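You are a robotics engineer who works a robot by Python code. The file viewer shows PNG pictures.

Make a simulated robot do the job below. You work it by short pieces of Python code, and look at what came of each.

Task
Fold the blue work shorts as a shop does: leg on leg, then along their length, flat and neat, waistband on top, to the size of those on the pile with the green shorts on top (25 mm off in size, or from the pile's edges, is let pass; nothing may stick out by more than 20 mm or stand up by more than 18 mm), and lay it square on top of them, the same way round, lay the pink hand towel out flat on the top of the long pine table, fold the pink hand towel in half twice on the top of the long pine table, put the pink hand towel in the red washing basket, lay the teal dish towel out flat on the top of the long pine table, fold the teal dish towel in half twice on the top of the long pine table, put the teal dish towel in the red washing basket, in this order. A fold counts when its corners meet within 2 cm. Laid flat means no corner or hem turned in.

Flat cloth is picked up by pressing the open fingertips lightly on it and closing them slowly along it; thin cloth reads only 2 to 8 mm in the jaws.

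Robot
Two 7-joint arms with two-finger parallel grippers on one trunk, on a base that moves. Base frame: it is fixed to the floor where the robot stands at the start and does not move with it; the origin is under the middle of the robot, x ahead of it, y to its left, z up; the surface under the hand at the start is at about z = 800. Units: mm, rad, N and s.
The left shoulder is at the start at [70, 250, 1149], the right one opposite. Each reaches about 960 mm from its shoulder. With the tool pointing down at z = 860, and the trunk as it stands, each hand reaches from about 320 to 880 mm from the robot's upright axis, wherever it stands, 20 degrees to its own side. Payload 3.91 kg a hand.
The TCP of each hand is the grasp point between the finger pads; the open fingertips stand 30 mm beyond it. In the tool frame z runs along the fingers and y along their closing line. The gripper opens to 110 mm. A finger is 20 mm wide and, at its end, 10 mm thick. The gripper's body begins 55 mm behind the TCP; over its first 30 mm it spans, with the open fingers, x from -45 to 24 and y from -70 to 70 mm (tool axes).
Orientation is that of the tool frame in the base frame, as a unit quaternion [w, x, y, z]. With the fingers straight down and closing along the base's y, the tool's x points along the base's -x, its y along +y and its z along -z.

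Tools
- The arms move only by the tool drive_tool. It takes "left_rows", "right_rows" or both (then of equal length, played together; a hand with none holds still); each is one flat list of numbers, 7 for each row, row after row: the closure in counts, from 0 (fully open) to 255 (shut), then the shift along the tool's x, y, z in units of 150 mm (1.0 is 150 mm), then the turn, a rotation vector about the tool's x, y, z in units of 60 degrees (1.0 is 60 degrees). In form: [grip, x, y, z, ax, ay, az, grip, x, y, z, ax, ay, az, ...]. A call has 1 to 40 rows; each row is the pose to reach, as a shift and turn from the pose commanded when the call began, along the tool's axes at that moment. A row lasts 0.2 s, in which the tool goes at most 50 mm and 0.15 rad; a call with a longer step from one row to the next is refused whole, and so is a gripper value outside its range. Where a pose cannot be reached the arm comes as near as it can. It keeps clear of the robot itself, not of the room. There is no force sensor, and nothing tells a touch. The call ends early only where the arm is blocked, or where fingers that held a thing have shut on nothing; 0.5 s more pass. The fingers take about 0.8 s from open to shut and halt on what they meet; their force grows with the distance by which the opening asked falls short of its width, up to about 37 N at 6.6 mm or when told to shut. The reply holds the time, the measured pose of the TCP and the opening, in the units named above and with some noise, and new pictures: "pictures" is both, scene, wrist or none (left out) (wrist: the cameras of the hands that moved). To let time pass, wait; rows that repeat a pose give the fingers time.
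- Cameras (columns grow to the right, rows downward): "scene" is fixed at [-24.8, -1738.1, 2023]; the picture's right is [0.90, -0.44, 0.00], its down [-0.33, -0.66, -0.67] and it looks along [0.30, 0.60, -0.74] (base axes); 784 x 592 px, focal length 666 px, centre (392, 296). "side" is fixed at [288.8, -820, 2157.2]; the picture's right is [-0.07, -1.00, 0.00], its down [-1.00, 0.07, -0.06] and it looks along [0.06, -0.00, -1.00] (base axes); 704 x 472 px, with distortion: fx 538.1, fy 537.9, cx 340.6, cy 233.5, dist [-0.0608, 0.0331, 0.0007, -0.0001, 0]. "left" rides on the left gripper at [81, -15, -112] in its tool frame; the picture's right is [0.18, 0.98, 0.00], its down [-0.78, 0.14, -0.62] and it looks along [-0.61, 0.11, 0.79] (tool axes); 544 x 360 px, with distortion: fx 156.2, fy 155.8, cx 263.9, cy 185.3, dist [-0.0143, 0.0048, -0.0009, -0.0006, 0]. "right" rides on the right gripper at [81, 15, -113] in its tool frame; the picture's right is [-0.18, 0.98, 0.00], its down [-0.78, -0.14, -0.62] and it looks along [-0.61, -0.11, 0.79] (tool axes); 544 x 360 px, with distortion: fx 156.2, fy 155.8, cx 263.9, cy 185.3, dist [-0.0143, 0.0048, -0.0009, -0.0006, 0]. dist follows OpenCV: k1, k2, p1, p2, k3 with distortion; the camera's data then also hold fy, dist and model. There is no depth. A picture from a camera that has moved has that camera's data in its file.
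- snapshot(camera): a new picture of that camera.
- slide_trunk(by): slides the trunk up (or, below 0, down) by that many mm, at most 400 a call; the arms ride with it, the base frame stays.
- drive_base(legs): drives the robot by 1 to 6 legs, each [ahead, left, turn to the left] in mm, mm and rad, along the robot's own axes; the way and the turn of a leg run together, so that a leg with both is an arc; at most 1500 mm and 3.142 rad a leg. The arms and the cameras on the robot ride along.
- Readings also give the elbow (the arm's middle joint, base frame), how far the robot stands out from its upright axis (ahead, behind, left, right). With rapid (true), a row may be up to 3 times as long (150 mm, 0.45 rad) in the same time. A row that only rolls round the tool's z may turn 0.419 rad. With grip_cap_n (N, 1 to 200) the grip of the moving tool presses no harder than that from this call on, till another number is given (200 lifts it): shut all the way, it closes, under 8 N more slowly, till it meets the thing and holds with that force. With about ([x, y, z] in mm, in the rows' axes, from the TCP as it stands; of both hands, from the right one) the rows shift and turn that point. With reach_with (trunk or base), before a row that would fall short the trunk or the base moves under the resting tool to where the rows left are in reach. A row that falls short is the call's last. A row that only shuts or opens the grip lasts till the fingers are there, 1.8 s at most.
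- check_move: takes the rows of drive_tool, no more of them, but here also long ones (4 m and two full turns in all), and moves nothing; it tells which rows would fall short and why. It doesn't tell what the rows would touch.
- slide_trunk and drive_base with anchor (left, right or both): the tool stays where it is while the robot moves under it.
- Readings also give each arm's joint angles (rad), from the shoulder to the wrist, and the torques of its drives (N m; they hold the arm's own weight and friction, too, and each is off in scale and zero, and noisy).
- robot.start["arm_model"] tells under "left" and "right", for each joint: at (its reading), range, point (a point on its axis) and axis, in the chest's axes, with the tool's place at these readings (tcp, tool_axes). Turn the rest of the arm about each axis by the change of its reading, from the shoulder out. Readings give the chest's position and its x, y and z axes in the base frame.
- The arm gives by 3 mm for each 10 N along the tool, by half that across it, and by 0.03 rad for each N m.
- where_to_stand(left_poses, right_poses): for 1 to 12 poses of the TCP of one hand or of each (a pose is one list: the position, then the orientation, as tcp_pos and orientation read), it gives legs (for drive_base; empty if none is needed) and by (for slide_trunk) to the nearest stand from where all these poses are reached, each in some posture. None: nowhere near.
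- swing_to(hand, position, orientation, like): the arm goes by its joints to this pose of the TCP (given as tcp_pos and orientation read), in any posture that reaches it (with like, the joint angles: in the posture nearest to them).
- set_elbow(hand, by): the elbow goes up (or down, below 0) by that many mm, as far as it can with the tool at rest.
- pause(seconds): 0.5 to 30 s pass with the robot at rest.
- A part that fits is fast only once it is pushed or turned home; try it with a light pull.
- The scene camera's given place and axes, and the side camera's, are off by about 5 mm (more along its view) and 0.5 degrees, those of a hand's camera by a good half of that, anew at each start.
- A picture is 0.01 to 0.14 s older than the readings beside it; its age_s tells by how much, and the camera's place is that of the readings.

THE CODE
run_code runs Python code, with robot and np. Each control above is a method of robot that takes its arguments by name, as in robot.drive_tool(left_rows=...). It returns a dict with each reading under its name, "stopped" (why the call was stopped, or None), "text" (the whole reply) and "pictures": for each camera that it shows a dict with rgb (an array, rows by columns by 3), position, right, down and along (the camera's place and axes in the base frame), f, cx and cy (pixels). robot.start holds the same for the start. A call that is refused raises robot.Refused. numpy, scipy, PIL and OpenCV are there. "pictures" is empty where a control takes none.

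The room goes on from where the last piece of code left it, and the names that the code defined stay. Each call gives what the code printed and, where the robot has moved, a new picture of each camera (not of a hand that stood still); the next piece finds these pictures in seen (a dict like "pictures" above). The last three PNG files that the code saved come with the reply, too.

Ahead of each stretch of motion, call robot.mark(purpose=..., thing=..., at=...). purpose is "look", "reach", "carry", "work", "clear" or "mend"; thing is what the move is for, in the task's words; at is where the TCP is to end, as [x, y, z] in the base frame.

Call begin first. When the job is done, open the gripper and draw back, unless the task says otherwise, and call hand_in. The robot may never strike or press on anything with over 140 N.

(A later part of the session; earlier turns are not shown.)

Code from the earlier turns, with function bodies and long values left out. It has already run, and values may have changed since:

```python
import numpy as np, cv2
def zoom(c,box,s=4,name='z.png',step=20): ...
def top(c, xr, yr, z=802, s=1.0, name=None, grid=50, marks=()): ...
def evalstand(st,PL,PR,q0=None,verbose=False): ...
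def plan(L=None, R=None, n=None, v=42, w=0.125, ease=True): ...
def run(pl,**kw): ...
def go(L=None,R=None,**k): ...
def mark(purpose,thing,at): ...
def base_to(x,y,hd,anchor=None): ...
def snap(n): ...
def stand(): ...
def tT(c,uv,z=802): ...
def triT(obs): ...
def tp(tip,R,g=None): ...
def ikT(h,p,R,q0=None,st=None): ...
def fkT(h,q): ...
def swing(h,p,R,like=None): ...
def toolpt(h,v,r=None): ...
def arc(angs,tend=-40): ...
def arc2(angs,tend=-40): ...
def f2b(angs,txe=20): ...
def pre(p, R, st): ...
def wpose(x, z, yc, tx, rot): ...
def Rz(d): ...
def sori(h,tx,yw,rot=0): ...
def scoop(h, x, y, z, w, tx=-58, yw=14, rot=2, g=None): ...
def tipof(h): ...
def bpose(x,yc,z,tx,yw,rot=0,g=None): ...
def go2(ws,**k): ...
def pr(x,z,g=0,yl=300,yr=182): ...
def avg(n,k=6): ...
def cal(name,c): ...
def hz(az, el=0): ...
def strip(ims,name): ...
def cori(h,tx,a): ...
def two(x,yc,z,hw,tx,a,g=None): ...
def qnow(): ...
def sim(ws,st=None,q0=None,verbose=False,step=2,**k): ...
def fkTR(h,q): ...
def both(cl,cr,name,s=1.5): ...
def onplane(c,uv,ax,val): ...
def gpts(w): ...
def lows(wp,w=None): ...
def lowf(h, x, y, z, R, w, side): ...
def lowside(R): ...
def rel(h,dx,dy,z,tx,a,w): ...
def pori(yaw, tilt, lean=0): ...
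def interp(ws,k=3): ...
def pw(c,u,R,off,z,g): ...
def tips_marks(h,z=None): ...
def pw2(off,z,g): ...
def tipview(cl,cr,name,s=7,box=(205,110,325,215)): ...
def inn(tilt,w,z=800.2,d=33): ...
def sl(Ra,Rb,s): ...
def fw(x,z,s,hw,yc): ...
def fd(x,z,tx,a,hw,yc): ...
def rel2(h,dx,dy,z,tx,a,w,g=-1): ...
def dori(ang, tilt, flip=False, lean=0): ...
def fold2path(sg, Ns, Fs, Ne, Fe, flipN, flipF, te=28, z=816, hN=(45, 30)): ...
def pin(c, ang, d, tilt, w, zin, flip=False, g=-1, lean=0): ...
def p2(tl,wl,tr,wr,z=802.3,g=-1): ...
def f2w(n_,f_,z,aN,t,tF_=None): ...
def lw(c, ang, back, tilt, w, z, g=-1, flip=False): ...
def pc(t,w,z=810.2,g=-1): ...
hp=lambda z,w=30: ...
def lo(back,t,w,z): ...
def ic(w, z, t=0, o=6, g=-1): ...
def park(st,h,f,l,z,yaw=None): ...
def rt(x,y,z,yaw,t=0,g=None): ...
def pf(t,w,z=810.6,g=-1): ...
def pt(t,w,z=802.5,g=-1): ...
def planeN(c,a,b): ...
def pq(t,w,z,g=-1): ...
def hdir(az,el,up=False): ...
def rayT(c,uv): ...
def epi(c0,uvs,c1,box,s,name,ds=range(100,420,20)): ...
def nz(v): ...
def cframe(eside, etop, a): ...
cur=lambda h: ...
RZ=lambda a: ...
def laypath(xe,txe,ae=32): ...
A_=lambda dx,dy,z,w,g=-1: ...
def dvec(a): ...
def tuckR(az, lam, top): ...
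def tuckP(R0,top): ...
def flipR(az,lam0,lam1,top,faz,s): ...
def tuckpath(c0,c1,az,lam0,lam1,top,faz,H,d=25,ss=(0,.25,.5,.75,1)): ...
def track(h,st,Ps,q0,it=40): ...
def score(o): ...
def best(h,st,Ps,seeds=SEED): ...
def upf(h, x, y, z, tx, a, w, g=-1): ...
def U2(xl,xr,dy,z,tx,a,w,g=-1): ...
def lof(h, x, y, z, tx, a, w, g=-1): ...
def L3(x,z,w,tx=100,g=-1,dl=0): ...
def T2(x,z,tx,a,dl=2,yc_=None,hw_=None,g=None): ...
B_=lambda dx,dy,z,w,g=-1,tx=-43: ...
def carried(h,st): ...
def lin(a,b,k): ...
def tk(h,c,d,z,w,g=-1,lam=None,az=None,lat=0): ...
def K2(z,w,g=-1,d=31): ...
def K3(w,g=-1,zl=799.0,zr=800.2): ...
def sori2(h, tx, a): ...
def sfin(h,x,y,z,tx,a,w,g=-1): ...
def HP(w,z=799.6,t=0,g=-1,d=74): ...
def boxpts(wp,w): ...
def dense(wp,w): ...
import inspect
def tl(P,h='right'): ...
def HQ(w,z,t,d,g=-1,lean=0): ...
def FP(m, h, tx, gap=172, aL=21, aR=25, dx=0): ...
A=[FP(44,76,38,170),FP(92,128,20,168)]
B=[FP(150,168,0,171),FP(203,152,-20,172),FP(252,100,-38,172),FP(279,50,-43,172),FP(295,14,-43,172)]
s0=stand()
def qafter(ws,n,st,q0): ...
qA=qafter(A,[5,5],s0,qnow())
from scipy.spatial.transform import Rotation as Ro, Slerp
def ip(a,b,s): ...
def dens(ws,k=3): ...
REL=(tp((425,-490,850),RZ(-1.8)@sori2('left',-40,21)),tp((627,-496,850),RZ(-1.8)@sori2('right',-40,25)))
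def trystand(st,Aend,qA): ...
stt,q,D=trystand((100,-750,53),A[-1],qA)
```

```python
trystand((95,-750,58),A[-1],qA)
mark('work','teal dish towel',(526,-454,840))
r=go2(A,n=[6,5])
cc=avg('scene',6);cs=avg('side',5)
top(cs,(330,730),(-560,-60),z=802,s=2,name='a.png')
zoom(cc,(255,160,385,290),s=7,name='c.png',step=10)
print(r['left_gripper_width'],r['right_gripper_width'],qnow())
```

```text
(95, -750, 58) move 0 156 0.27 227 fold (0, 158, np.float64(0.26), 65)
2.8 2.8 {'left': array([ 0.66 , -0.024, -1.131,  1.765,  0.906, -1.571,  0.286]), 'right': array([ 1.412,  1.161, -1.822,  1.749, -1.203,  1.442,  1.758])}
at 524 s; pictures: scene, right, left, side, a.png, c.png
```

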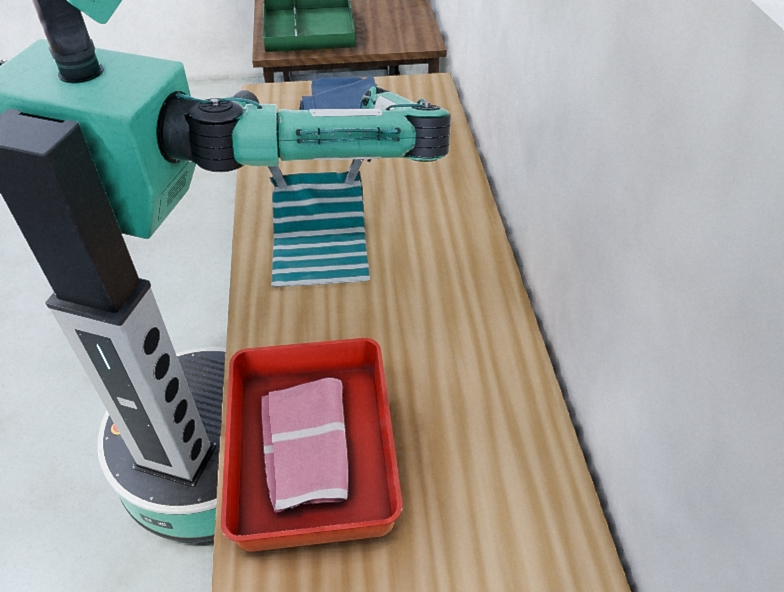

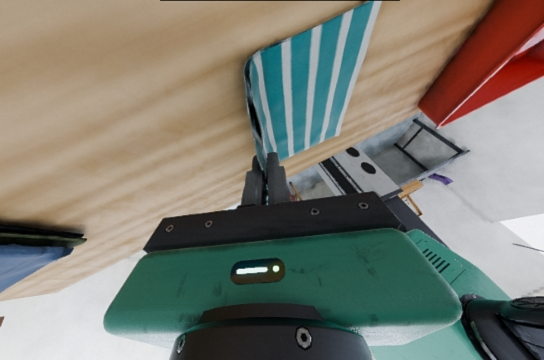

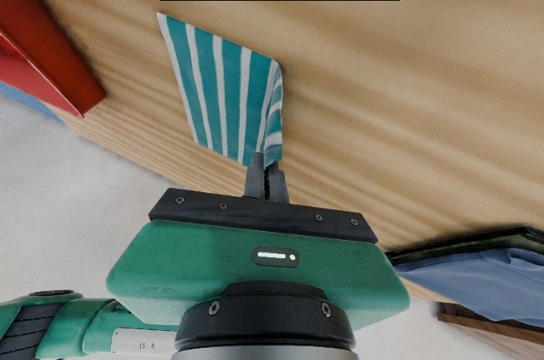

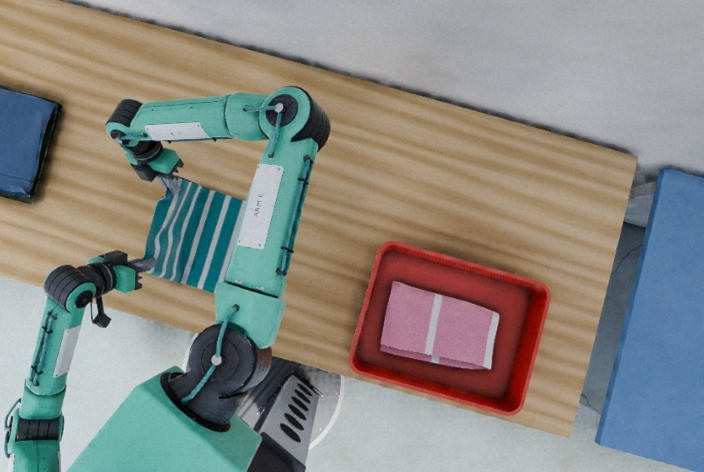

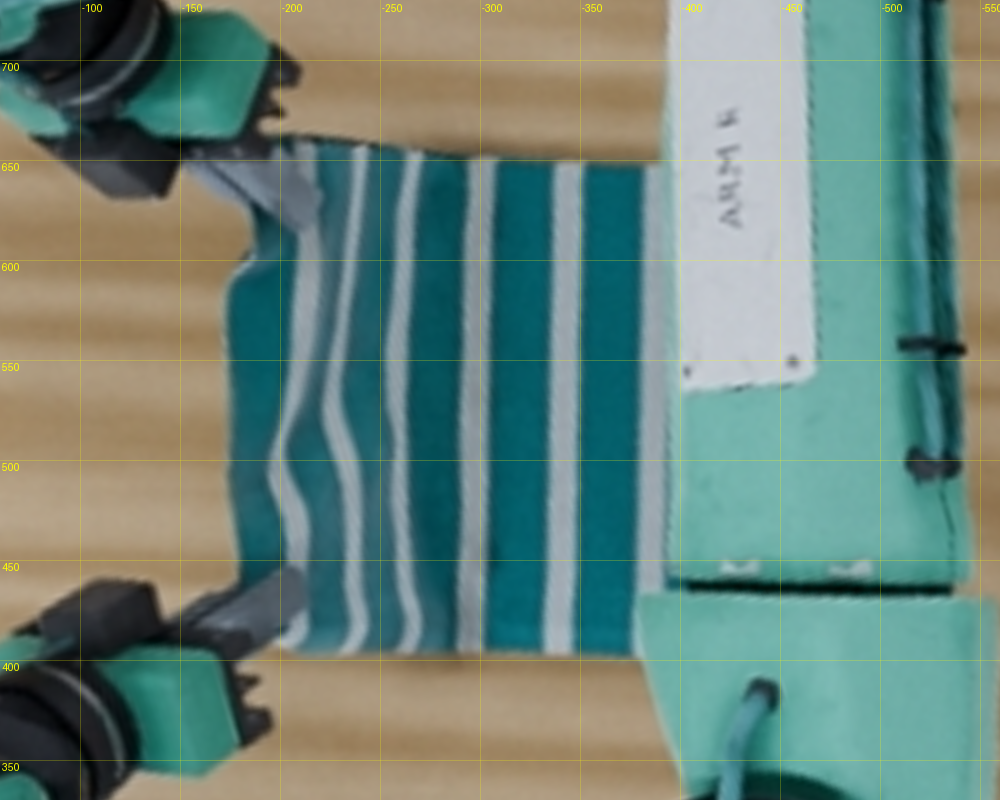

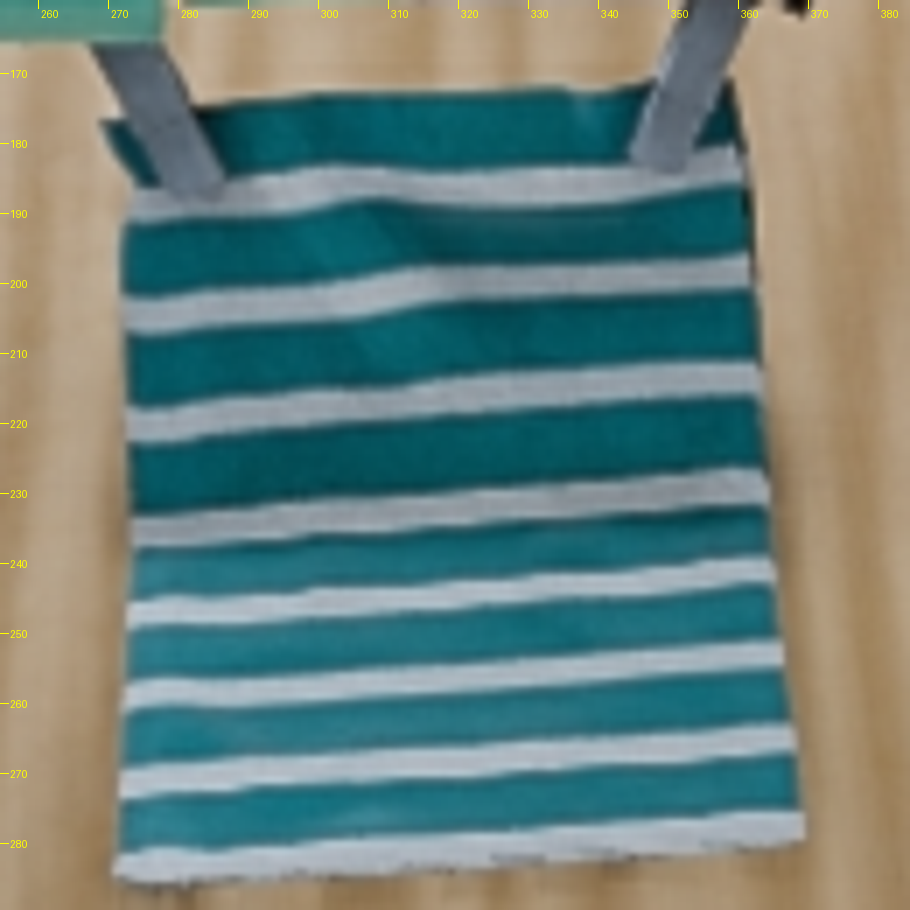

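```python
for st in [(95,-750,58),(100,-760,58),(90,-740,56)]: trystand(st,A[-1],qnow())
```

```text
(95, -750, 58) move 0 156 0.27 227 fold (0, 158, np.float64(0.26), 65)
(100, -760, 58) move 0 156 0.24 228 fold (0, 158, np.float64(0.27), 67)
(90, -740, 56) move 0 156 0.25 227 fold (0, 158, np.float64(0.24), 63)
at 524 s; pictures: none, as the robot has not moved
```

```python
r=base_to(95,-750,58,'both')
print(r['text'][:900] if r else None)
print(stand(),qnow())
print(tipof('left'),tipof('right'),[ (w[0]+30*w[1][:,2]).round(1) for w in A[-1]])
cc=avg('scene',6);cs=avg('side',5)
top(cs,(330,730),(-560,-60),z=802,s=2,name='a.png')
zoom(cc,(255,160,385,290),s=7,name='c.png',step=10)
```

```text
time_s: 529.4
left_tcp_pos: [333.4, -367.8, 957.5]
left_orientation: [0.144, 0.146, 0.958, -0.202]
left_gripper_width: 2.8
left_joint angles: [0.831, 0.216, -0.853, 1.431, 1.147, -1.55, -0.108]
left_joint torques: [23.3, -2.18, 5.15, 7.77, -0.01, 0.52, -0.03]
left_elbow: [-70.0, -253.0, 1038.0]
right_tcp_pos: [512.0, -435.5, 956.3]
right_orientation: [0.127, 0.938, -0.214, -0.241]
right_gripper_width: 2.8
right_joint angles: [1.389, 0.262, -1.744, 0.623, -1.117, 1.696, 1.464]
right_joint torques: [29.86, 2.3, 5.76, 0.63, 0.13, 0.28, 0.07]
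right_elbow: [406.0, -712.0, 1220.0]
trunk travel left (down, up): [-729.0, 211.0]
robot x, y, heading: [-156.1, -735.3, 0.676]
stands out: [860.0, 290.0, 400.0, 410.0]
chest position: [-152.4, -731.2, 1293.4]
chest axes: [[0.7801, 0.6256, -0.0053], [-0.6257, 0.7801, 0.0002], [0.0043, 0.0032, 1.0]]
(np.float64(97.00102336846646), np.float64(-745.401973075917), np.float64(58.13194695084365), 1293.4) {'left': array([ 0.831,  0.216, -0.853,  1.431,  1.147, -1.55 , -0.108]), 'right': array([ 1.389,  0.262, -1.744,  0.623, -1.117,  1.696,  1.464])}
[ 447.04667262 -246.14855604  931.19011213] [ 614.59903868 -249.5782027   930.75326799] [array([ 448.6, -247.8,  931. ]), array([ 616.5, -253.2,  931. ])]
at 530 s; pictures: scene, side, a.png, c.png
```

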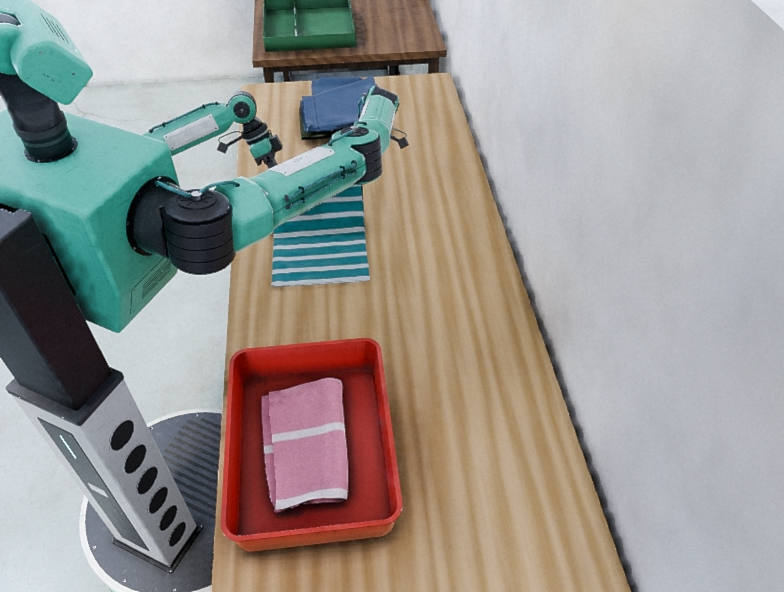

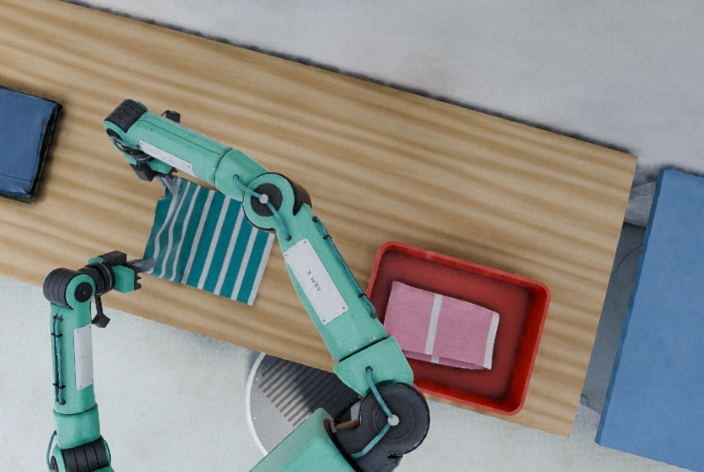

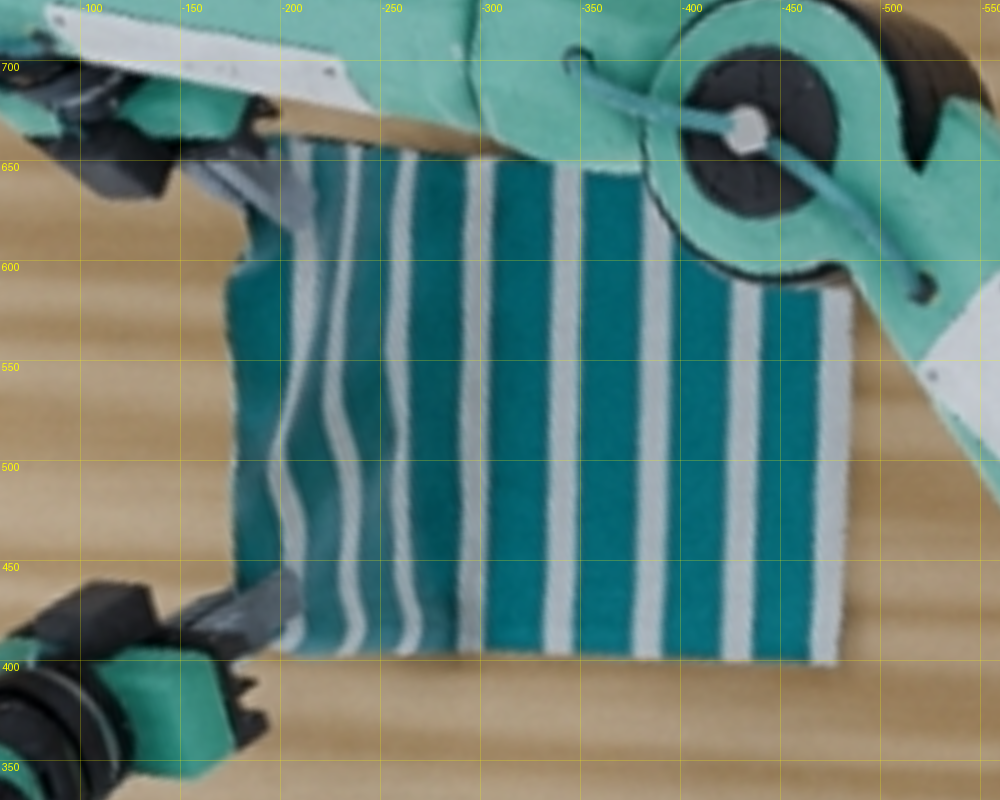

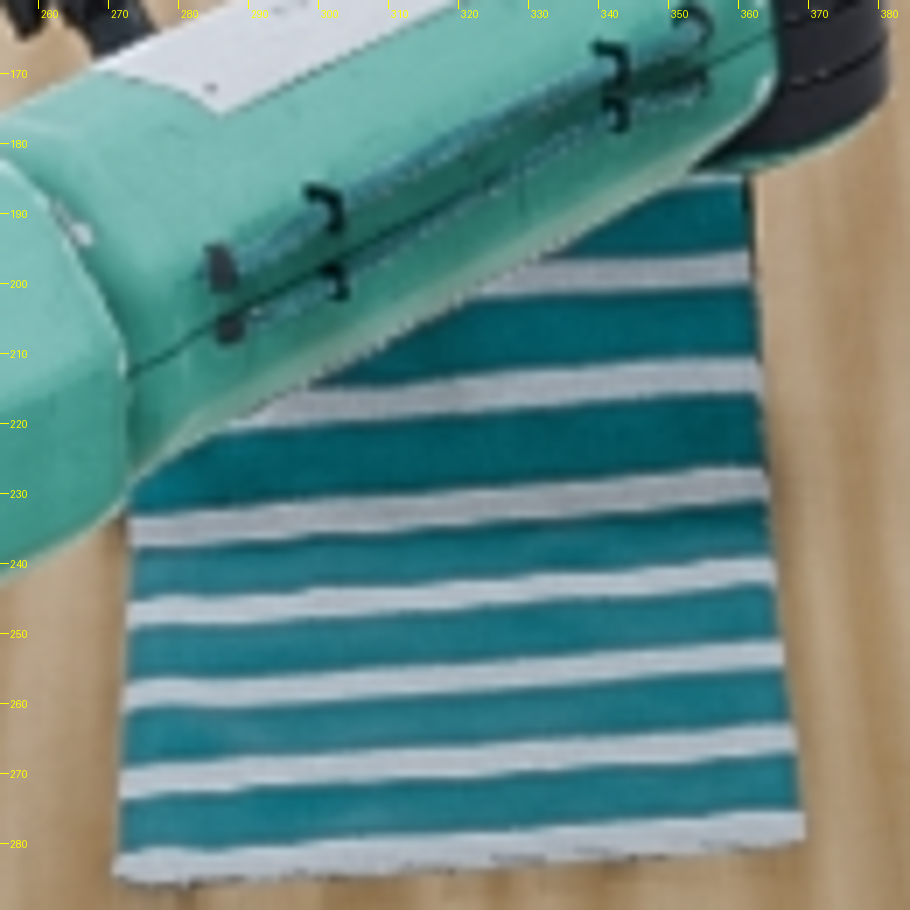

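```python
B=[FP(150,166,0,171),FP(203,152,-20,172),FP(250,102,-38,172)]
print(sim(B,n=[5,5,6]))
r=go2(B,n=[5,5,6])
cc=avg('scene',6);cs=avg('side',5);cl=avg('left',4);cr=avg('right',4)
top(cs,(330,730),(-560,-200),z=802,s=2.5,name='a.png')
zoom(cl,(60,0,440,220),s=3,name='b.png',step=20)
zoom(cr,(100,0,480,220),s=3,name='c.png',step=20)
print(r['left_gripper_width'],r['right_gripper_width'],qnow())
```

```text
(0, 157, np.float64(0.31), 146)
2.8 2.8 {'left': array([ 0.817,  0.066, -1.555,  1.866,  0.077, -1.78 ,  0.408]), 'right': array([ 1.084,  1.173, -1.581,  1.824, -1.265,  0.545,  1.18 ])}
at 534 s; pictures: scene, right, left, side, a.png, b.png, c.png
```

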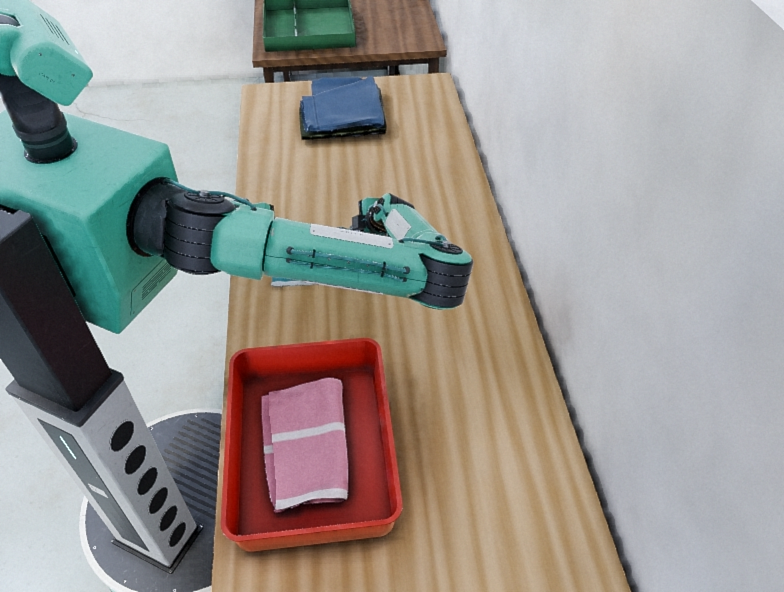

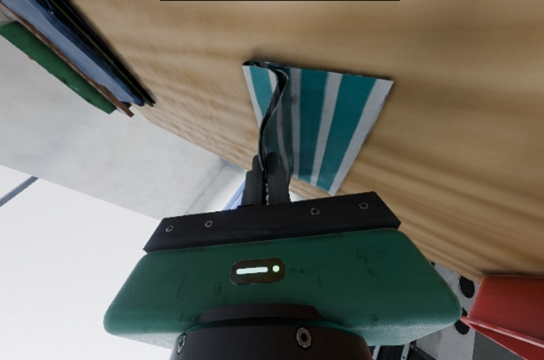

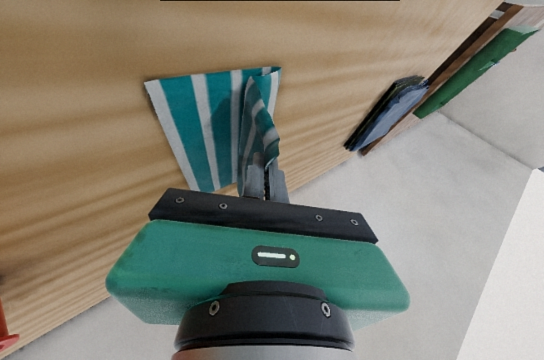

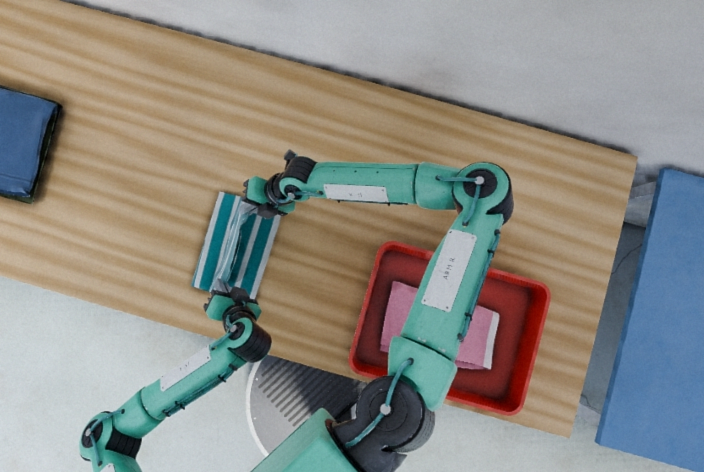

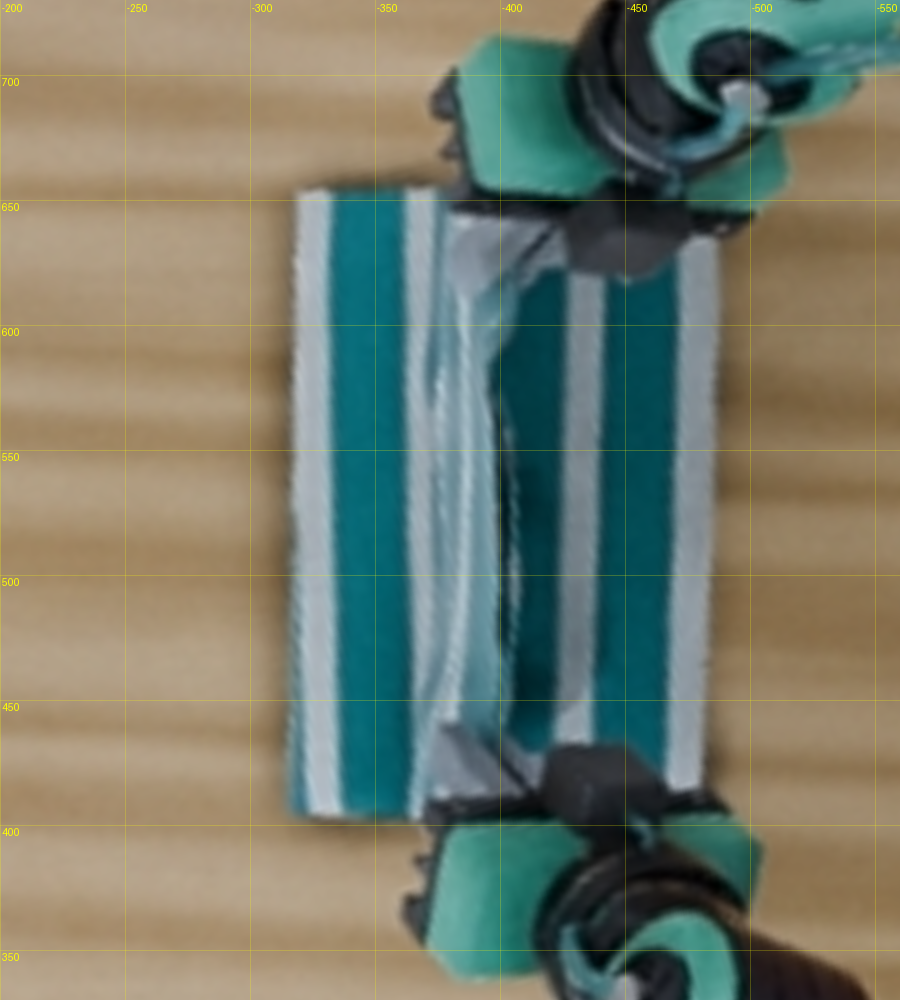

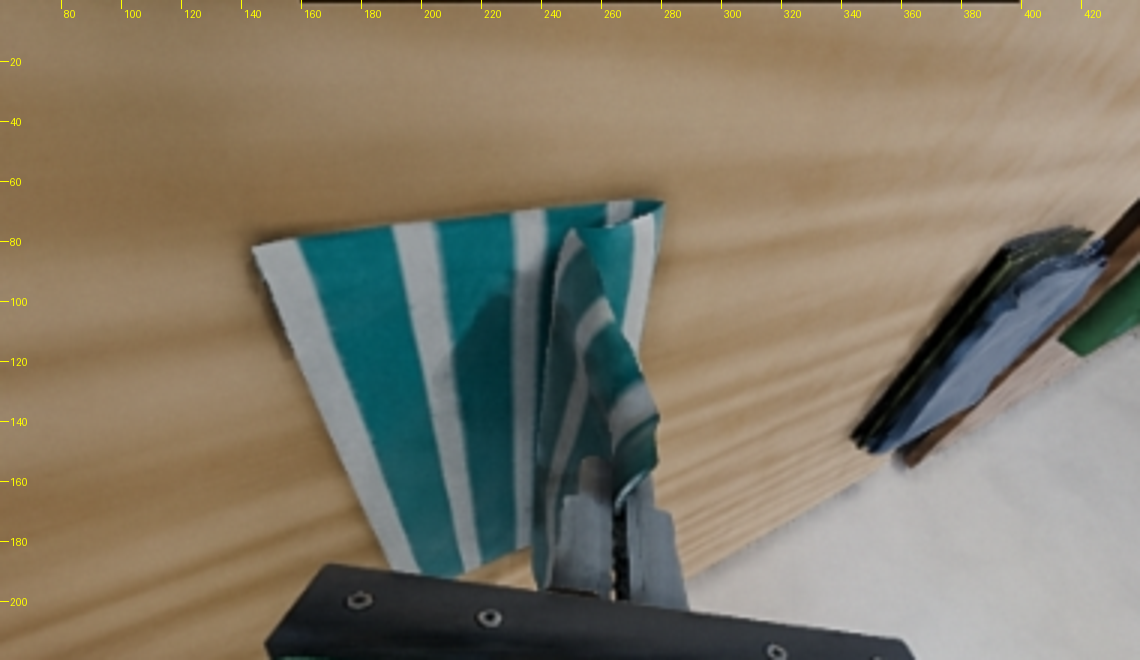

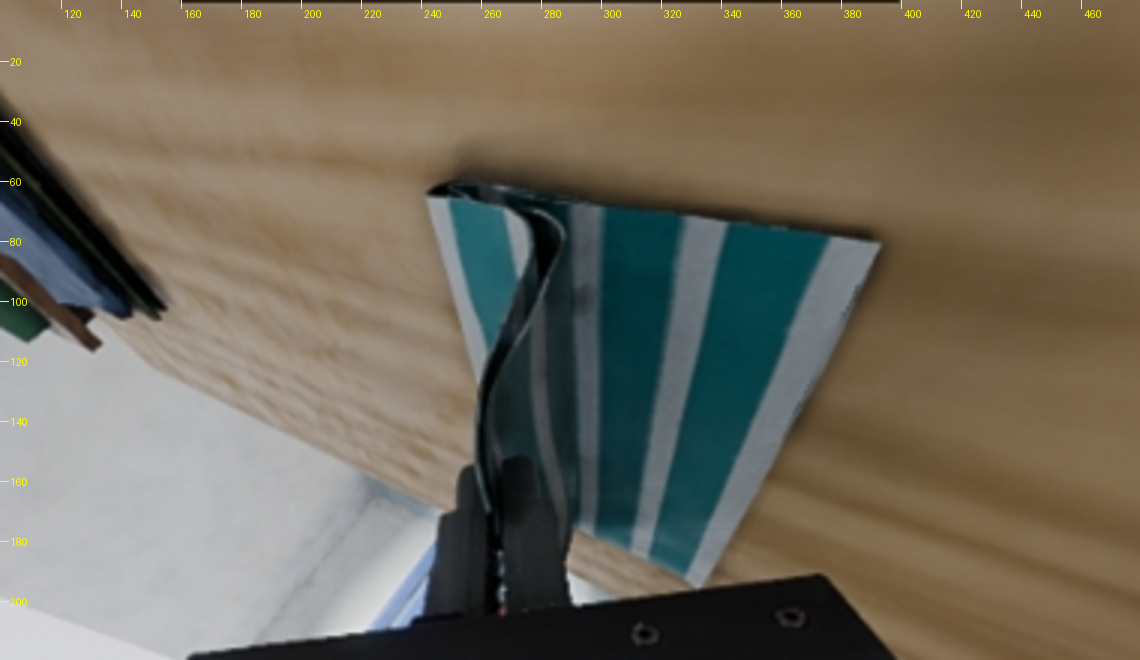

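```python
from scipy.optimize import minimize
def elast(m,h,tx,c,th0=None,Lg=324.,N=70,u0=100.):
    # u: distance from the right edge toward +Y; grip at material length Lg from the right edge
    ds=(Lg-u0)/N; ut=Lg-m; the=np.radians(90-tx)
    def f(th):
        t=np.r_[0,th,the]; d=np.diff(t); wgt=np.ones(N+1);wgt[0]=wgt[-1]=2
        z=np.cumsum(np.sin(th))*ds
        E=0.5*c**3*np.sum(wgt*d*d)/ds+ds*np.sum(z-0.5*ds*np.sin(th))
        g=c**3*(wgt[:-1]*d[:-1]-wgt[1:]*d[1:])/ds+ds*ds*np.cos(th)*(np.arange(N,0,-1)-0.5)
        return E/1e3,g/1e3
    T=np.tril(np.ones((N,N)))
    cons=[dict(type='eq',fun=lambda th:np.array([u0+ds*np.cos(th).sum()-ut,ds*np.sin(th).sum()-h]),jac=lambda th:np.array([-ds*np.sin(th),ds*np.cos(th)])),
          dict(type='ineq',fun=lambda th:np.cumsum(np.sin(th))*ds,jac=lambda th:T*np.cos(th)*ds)]
    if th0 is None: th0=np.clip((np.arange(N)*ds+u0-(Lg-h-10))/25,0,1)*np.pi/2
    s=minimize(f,th0,jac=True,constraints=cons,method='SLSQP',options=dict(maxiter=400,ftol=1e-8))
    th=s.x;u=u0+np.r_[0,np.cumsum(np.cos(th))*ds];z=np.r_[0,np.cumsum(np.sin(th))*ds];S=u0+np.arange(N+1)*ds
    k=np.argmax(np.r_[th,9]>np.pi/2+1e-3); k=min(k,N)
    # lowest point of the top layer after the loop
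    j=[i for i in range(k+1,N) if th[i-1]>np.pi>=th[i]]
    low=(z[j[0]],S[j[0]]+u[j[0]]-352) if j else None
    return th,u,z,S,k,low
def runpath(P,c,ns=6,verbose=True):
    th=None
    for a,b in zip(P[:-1],P[1:]):
        for s in np.arange(1,ns+1)/ns:
            m,h,tx=np.array(a)+(np.array(b)-np.array(a))*s
            th,u,z,S,k,low=elast(m,h,tx,c,th)
            if verbose: print(round(m),round(h),'ext',u.max().round(1),'mat',S[k].round(1),'thmax',np.degrees(th.max()).round(),None if low is None else np.round(low,1))
            if low is not None and low[0]<1.5: return -low[1]
for c in (18,24):
    print('c',c,'overshoot',runpath([(92,128,20),(150,166,0),(203,152,-20),(250,102,-38)],c,4))
```

```text
106 138 ext 217.5 mat 324.0 thmax 85.0 None
121 147 ext 203.0 mat 324.0 thmax 87.0 None
136 156 ext 188.5 mat 324.0 thmax 89.0 None
150 166 ext 174.0 mat 324.0 thmax 90.0 None
163 162 ext 171.6 mat 189.6 thmax 97.0 None
176 159 ext 171.2 mat 183.2 thmax 106.0 None
190 156 ext 170.2 mat 180.0 thmax 116.0 None
203 152 ext 168.4 mat 176.8 thmax 126.0 None
215 140 ext 171.0 mat 176.8 thmax 143.0 None
226 127 ext 170.5 mat 176.8 thmax 162.0 None
238 114 ext 162.6 mat 167.2 thmax 191.0 [ 14.9 -17.3]
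250 102 ext 149.6 mat 154.4 thmax 215.0 [ -0.  -40.7]
c 18 overshoot 40.71238067372508
106 138 ext 217.5 mat 324.0 thmax 86.0 None
121 147 ext 203.0 mat 324.0 thmax 88.0 None
136 156 ext 188.5 mat 324.0 thmax 90.0 None
150 166 ext 175.9 mat 221.6 thmax 91.0 None
163 162 ext 174.3 mat 196.0 thmax 99.0 None
176 159 ext 173.5 mat 189.6 thmax 106.0 None
190 156 ext 172.4 mat 186.4 thmax 114.0 None
203 152 ext 170.7 mat 183.2 thmax 122.0 None
215 140 ext 173.8 mat 183.2 thmax 135.0 None
226 127 ext 175.2 mat 183.2 thmax 148.0 None
238 114 ext 174.6 mat 183.2 thmax 161.0 None
250 102 ext 171.6 mat 176.8 thmax 177.0 None
c 24 overshoot None
at 534 s; pictures: none, as the robot has not moved
```

```python
def runpath(P,c,step=5,verbose=False,zc=3):
    th=None;out=[]
    for a,b in zip(P[:-1],P[1:]):
        a=np.array(a,float);b=np.array(b,float);ns=int(np.ceil(np.linalg.norm((b-a)[:2])/step))
        for s in np.arange(1,ns+1)/ns:
            m,h,tx=a+(b-a)*s
            th,u,z,S,k,low=elast(m,h,tx,c,th,N=56)
            if verbose: print(round(m),round(h),'ext',u.max().round(1),'thmax',np.degrees(th.max()).round(),None if low is None else np.round(low,1))
            if low is not None and low[0]<zc: return (round(m),round(h),round(-low[1],1),round(u.max(),1))
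    return ('none',round(u.max(),1))
for c in (19,20,21,22,23):
    print('c',c,runpath([(140,160,0),(150,166,0),(203,152,-20),(250,102,-38)],c))
for c in (19,21,23):
  for P in ([(140,145,0),(190,130,-20),(230,90,-38),(265,45,-43),(295,14,-43)],[(140,135,0),(180,115,-20),(215,75,-38),(255,40,-43),(295,14,-43)],[(140,150,0),(205,135,-20),(255,95,-38),(282,50,-43),(296,14,-43)],[(140,150,0),(205,140,-20),(262,95,-38),(286,50,-43),(297,14,-43)]):
    print(c,P[2],runpath(P,c))
```

```text
c 19 (247, 106, np.float64(43.2), np.float64(148.1))
c 20 (250, 102, np.float64(41.7), np.float64(148.5))
c 21 ('none', np.float64(161.1))
c 22 ('none', np.float64(167.0))
c 23 ('none', np.float64(170.0))
19 (230, 90, -38) (230, 90, np.float64(10.1), np.float64(164.6))
19 (215, 75, -38) (215, 75, np.float64(-21.1), np.float64(180.3))
19 (255, 95, -38) (243, 104, np.float64(38.6), np.float64(150.4))
19 (262, 95, -38) (247, 107, np.float64(45.1), np.float64(147.2))
21 (230, 90, -38) (239, 79, np.float64(3.0), np.float64(167.6))
21 (215, 75, -38) (226, 65, np.float64(-23.8), np.float64(180.7))
21 (255, 95, -38) (251, 98, np.float64(38.1), np.float64(149.9))
21 (262, 95, -38) (254, 101, np.float64(44.2), np.float64(147.0))
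23 (230, 90, -38) (245, 71, np.float64(-1.1), np.float64(168.8))
23 (215, 75, -38) (233, 59, np.float64(-25.3), np.float64(180.9))
23 (255, 95, -38) (260, 87, np.float64(31.0), np.float64(152.7))
23 (262, 95, -38) (264, 91, np.float64(39.9), np.float64(148.3))
at 534 s; pictures: none, as the robot has not moved
```

```python
for mh in [(226,108),(220,105),(215,110),(230,95),(222,95)]:
    th=None
    for m,h in [(150,150),(190,135),mh]: th,u,z,S,k,low=elast(m,h,-30,21.5,th,N=56)
    print(mh,u.max().round(1),np.degrees(th.max()).round(),low)
def FP2(mL,hL,mR,hR,tx,gap=172,dx=0): return (FP(mL,hL,tx,gap,dx=dx)[0],FP(mR,hR,tx,gap,dx=dx)[1])
mark('mend','teal dish towel',(528,-385,930))
r=go2([FP2(216,112,224,112,-30)],n=[5])
def look():
    global cc,cs,cl,cr
    cs=avg('side',5);cl=avg('left',4);cr=avg('right',4)
    top(cs,(370,690),(-520,-270),z=812,s=3,name='a.png',grid=20)
    zoom(cl,(120,30,340,200),s=5,name='b.png',step=20)
    zoom(cr,(200,30,420,200),s=5,name='c.png',step=20)
look()
```

```text
(226, 108) 181.2 166.0 None
(220, 105) 185.6 164.0 None
(215, 110) 186.4 157.0 None
(230, 95) 181.8 180.0 (np.float64(23.697516199846902), np.float64(23.65914644010752))
(222, 95) 187.1 174.0 None
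at 535 s; pictures: scene, right, left, side, a.png, b.png, c.png
```

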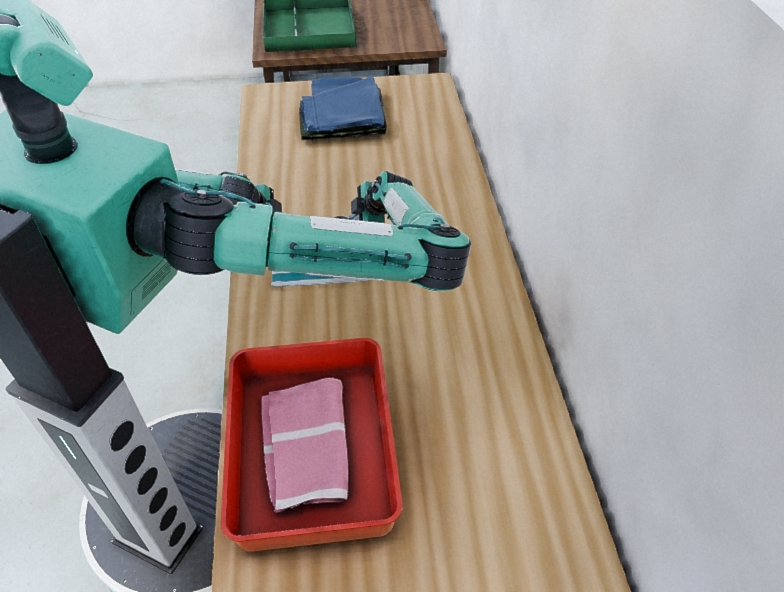

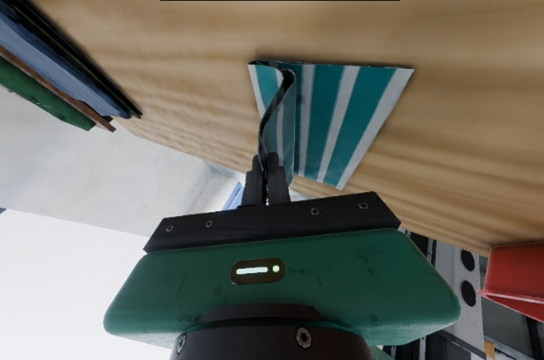

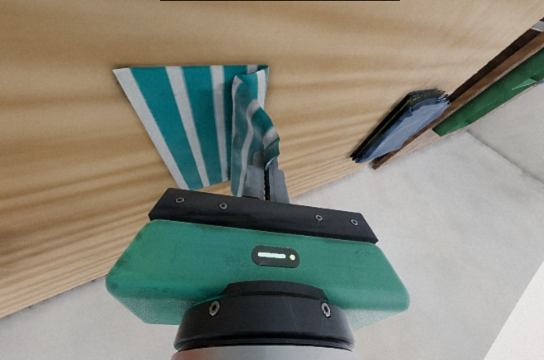

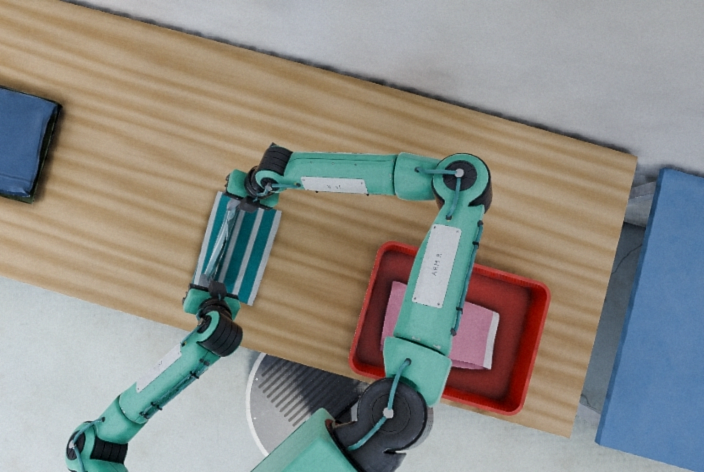

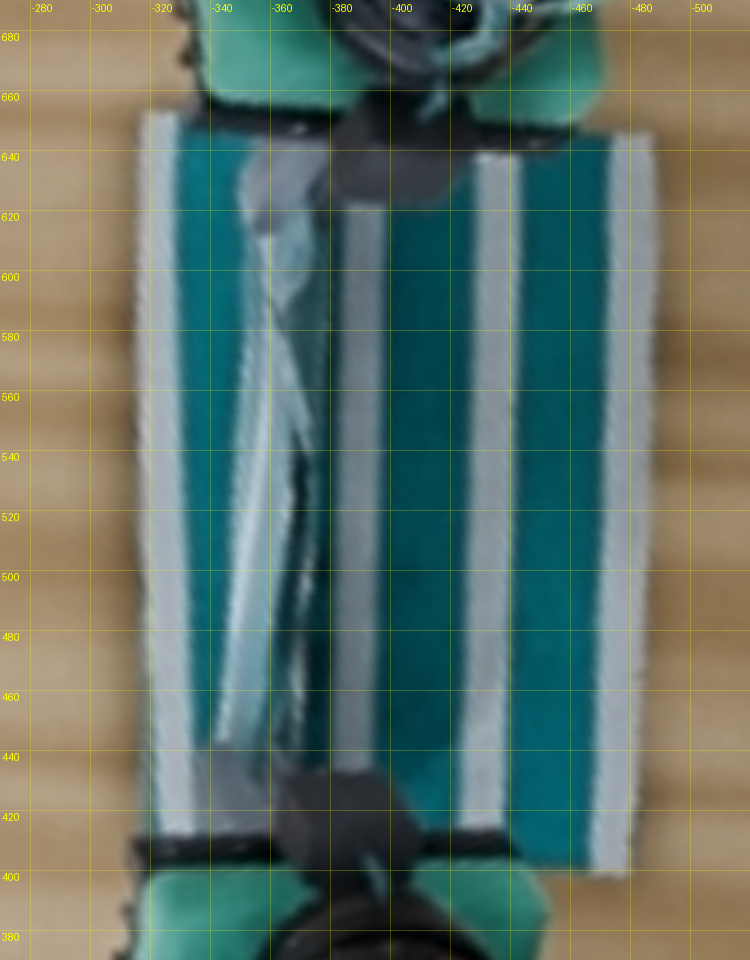

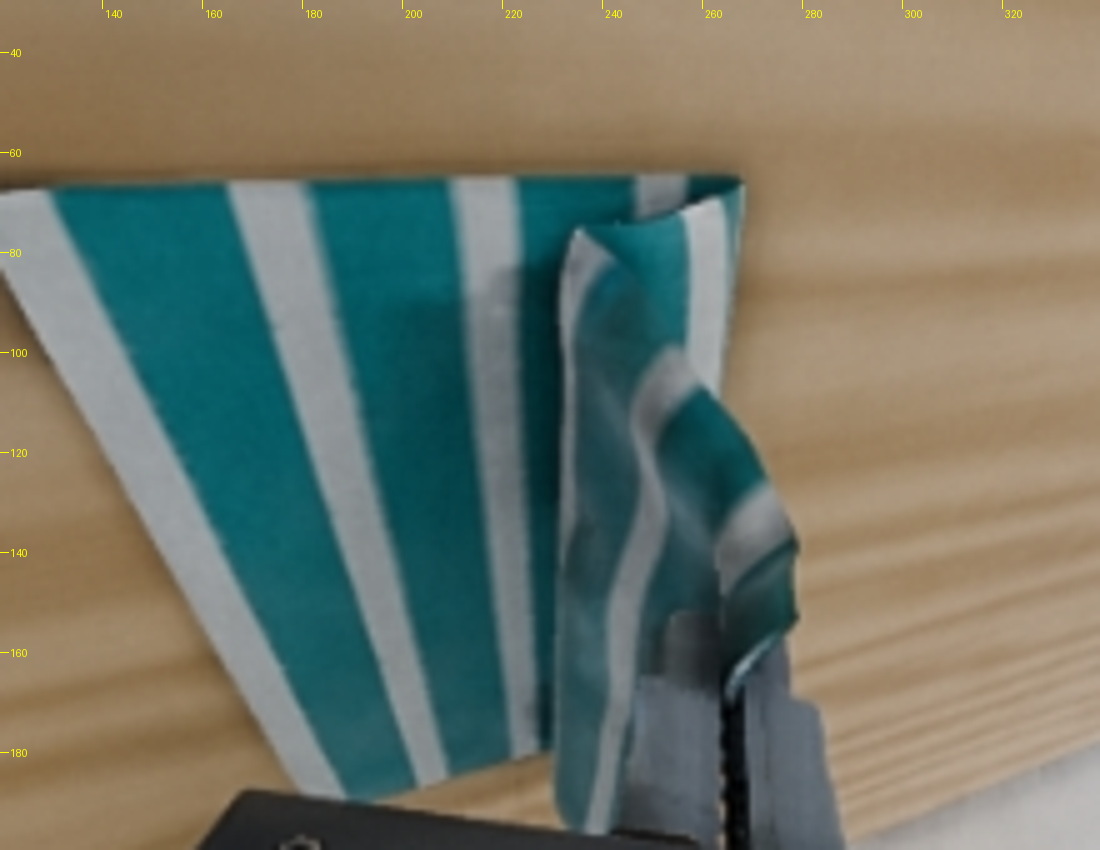

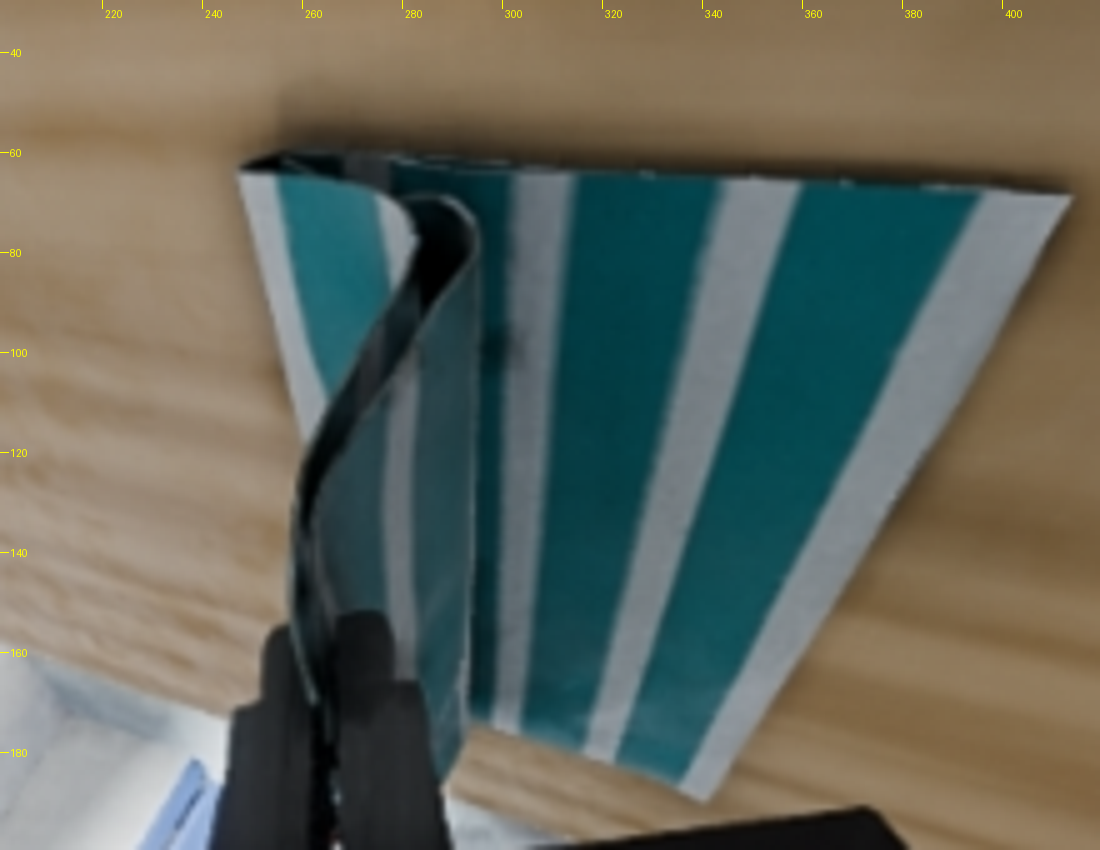

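```python
W=[FP2(178,140,186,146,-14),FP2(140,148,152,156,0),FP2(106,128,122,142,10)]
print(sim(W,n=[4,4,4]))
r=go2(W,n=[4,4,4])
look()
```

```text
(0, 160, np.float64(0.47), 235)
at 539 s; pictures: scene, right, left, side, a.png, b.png, c.png
```

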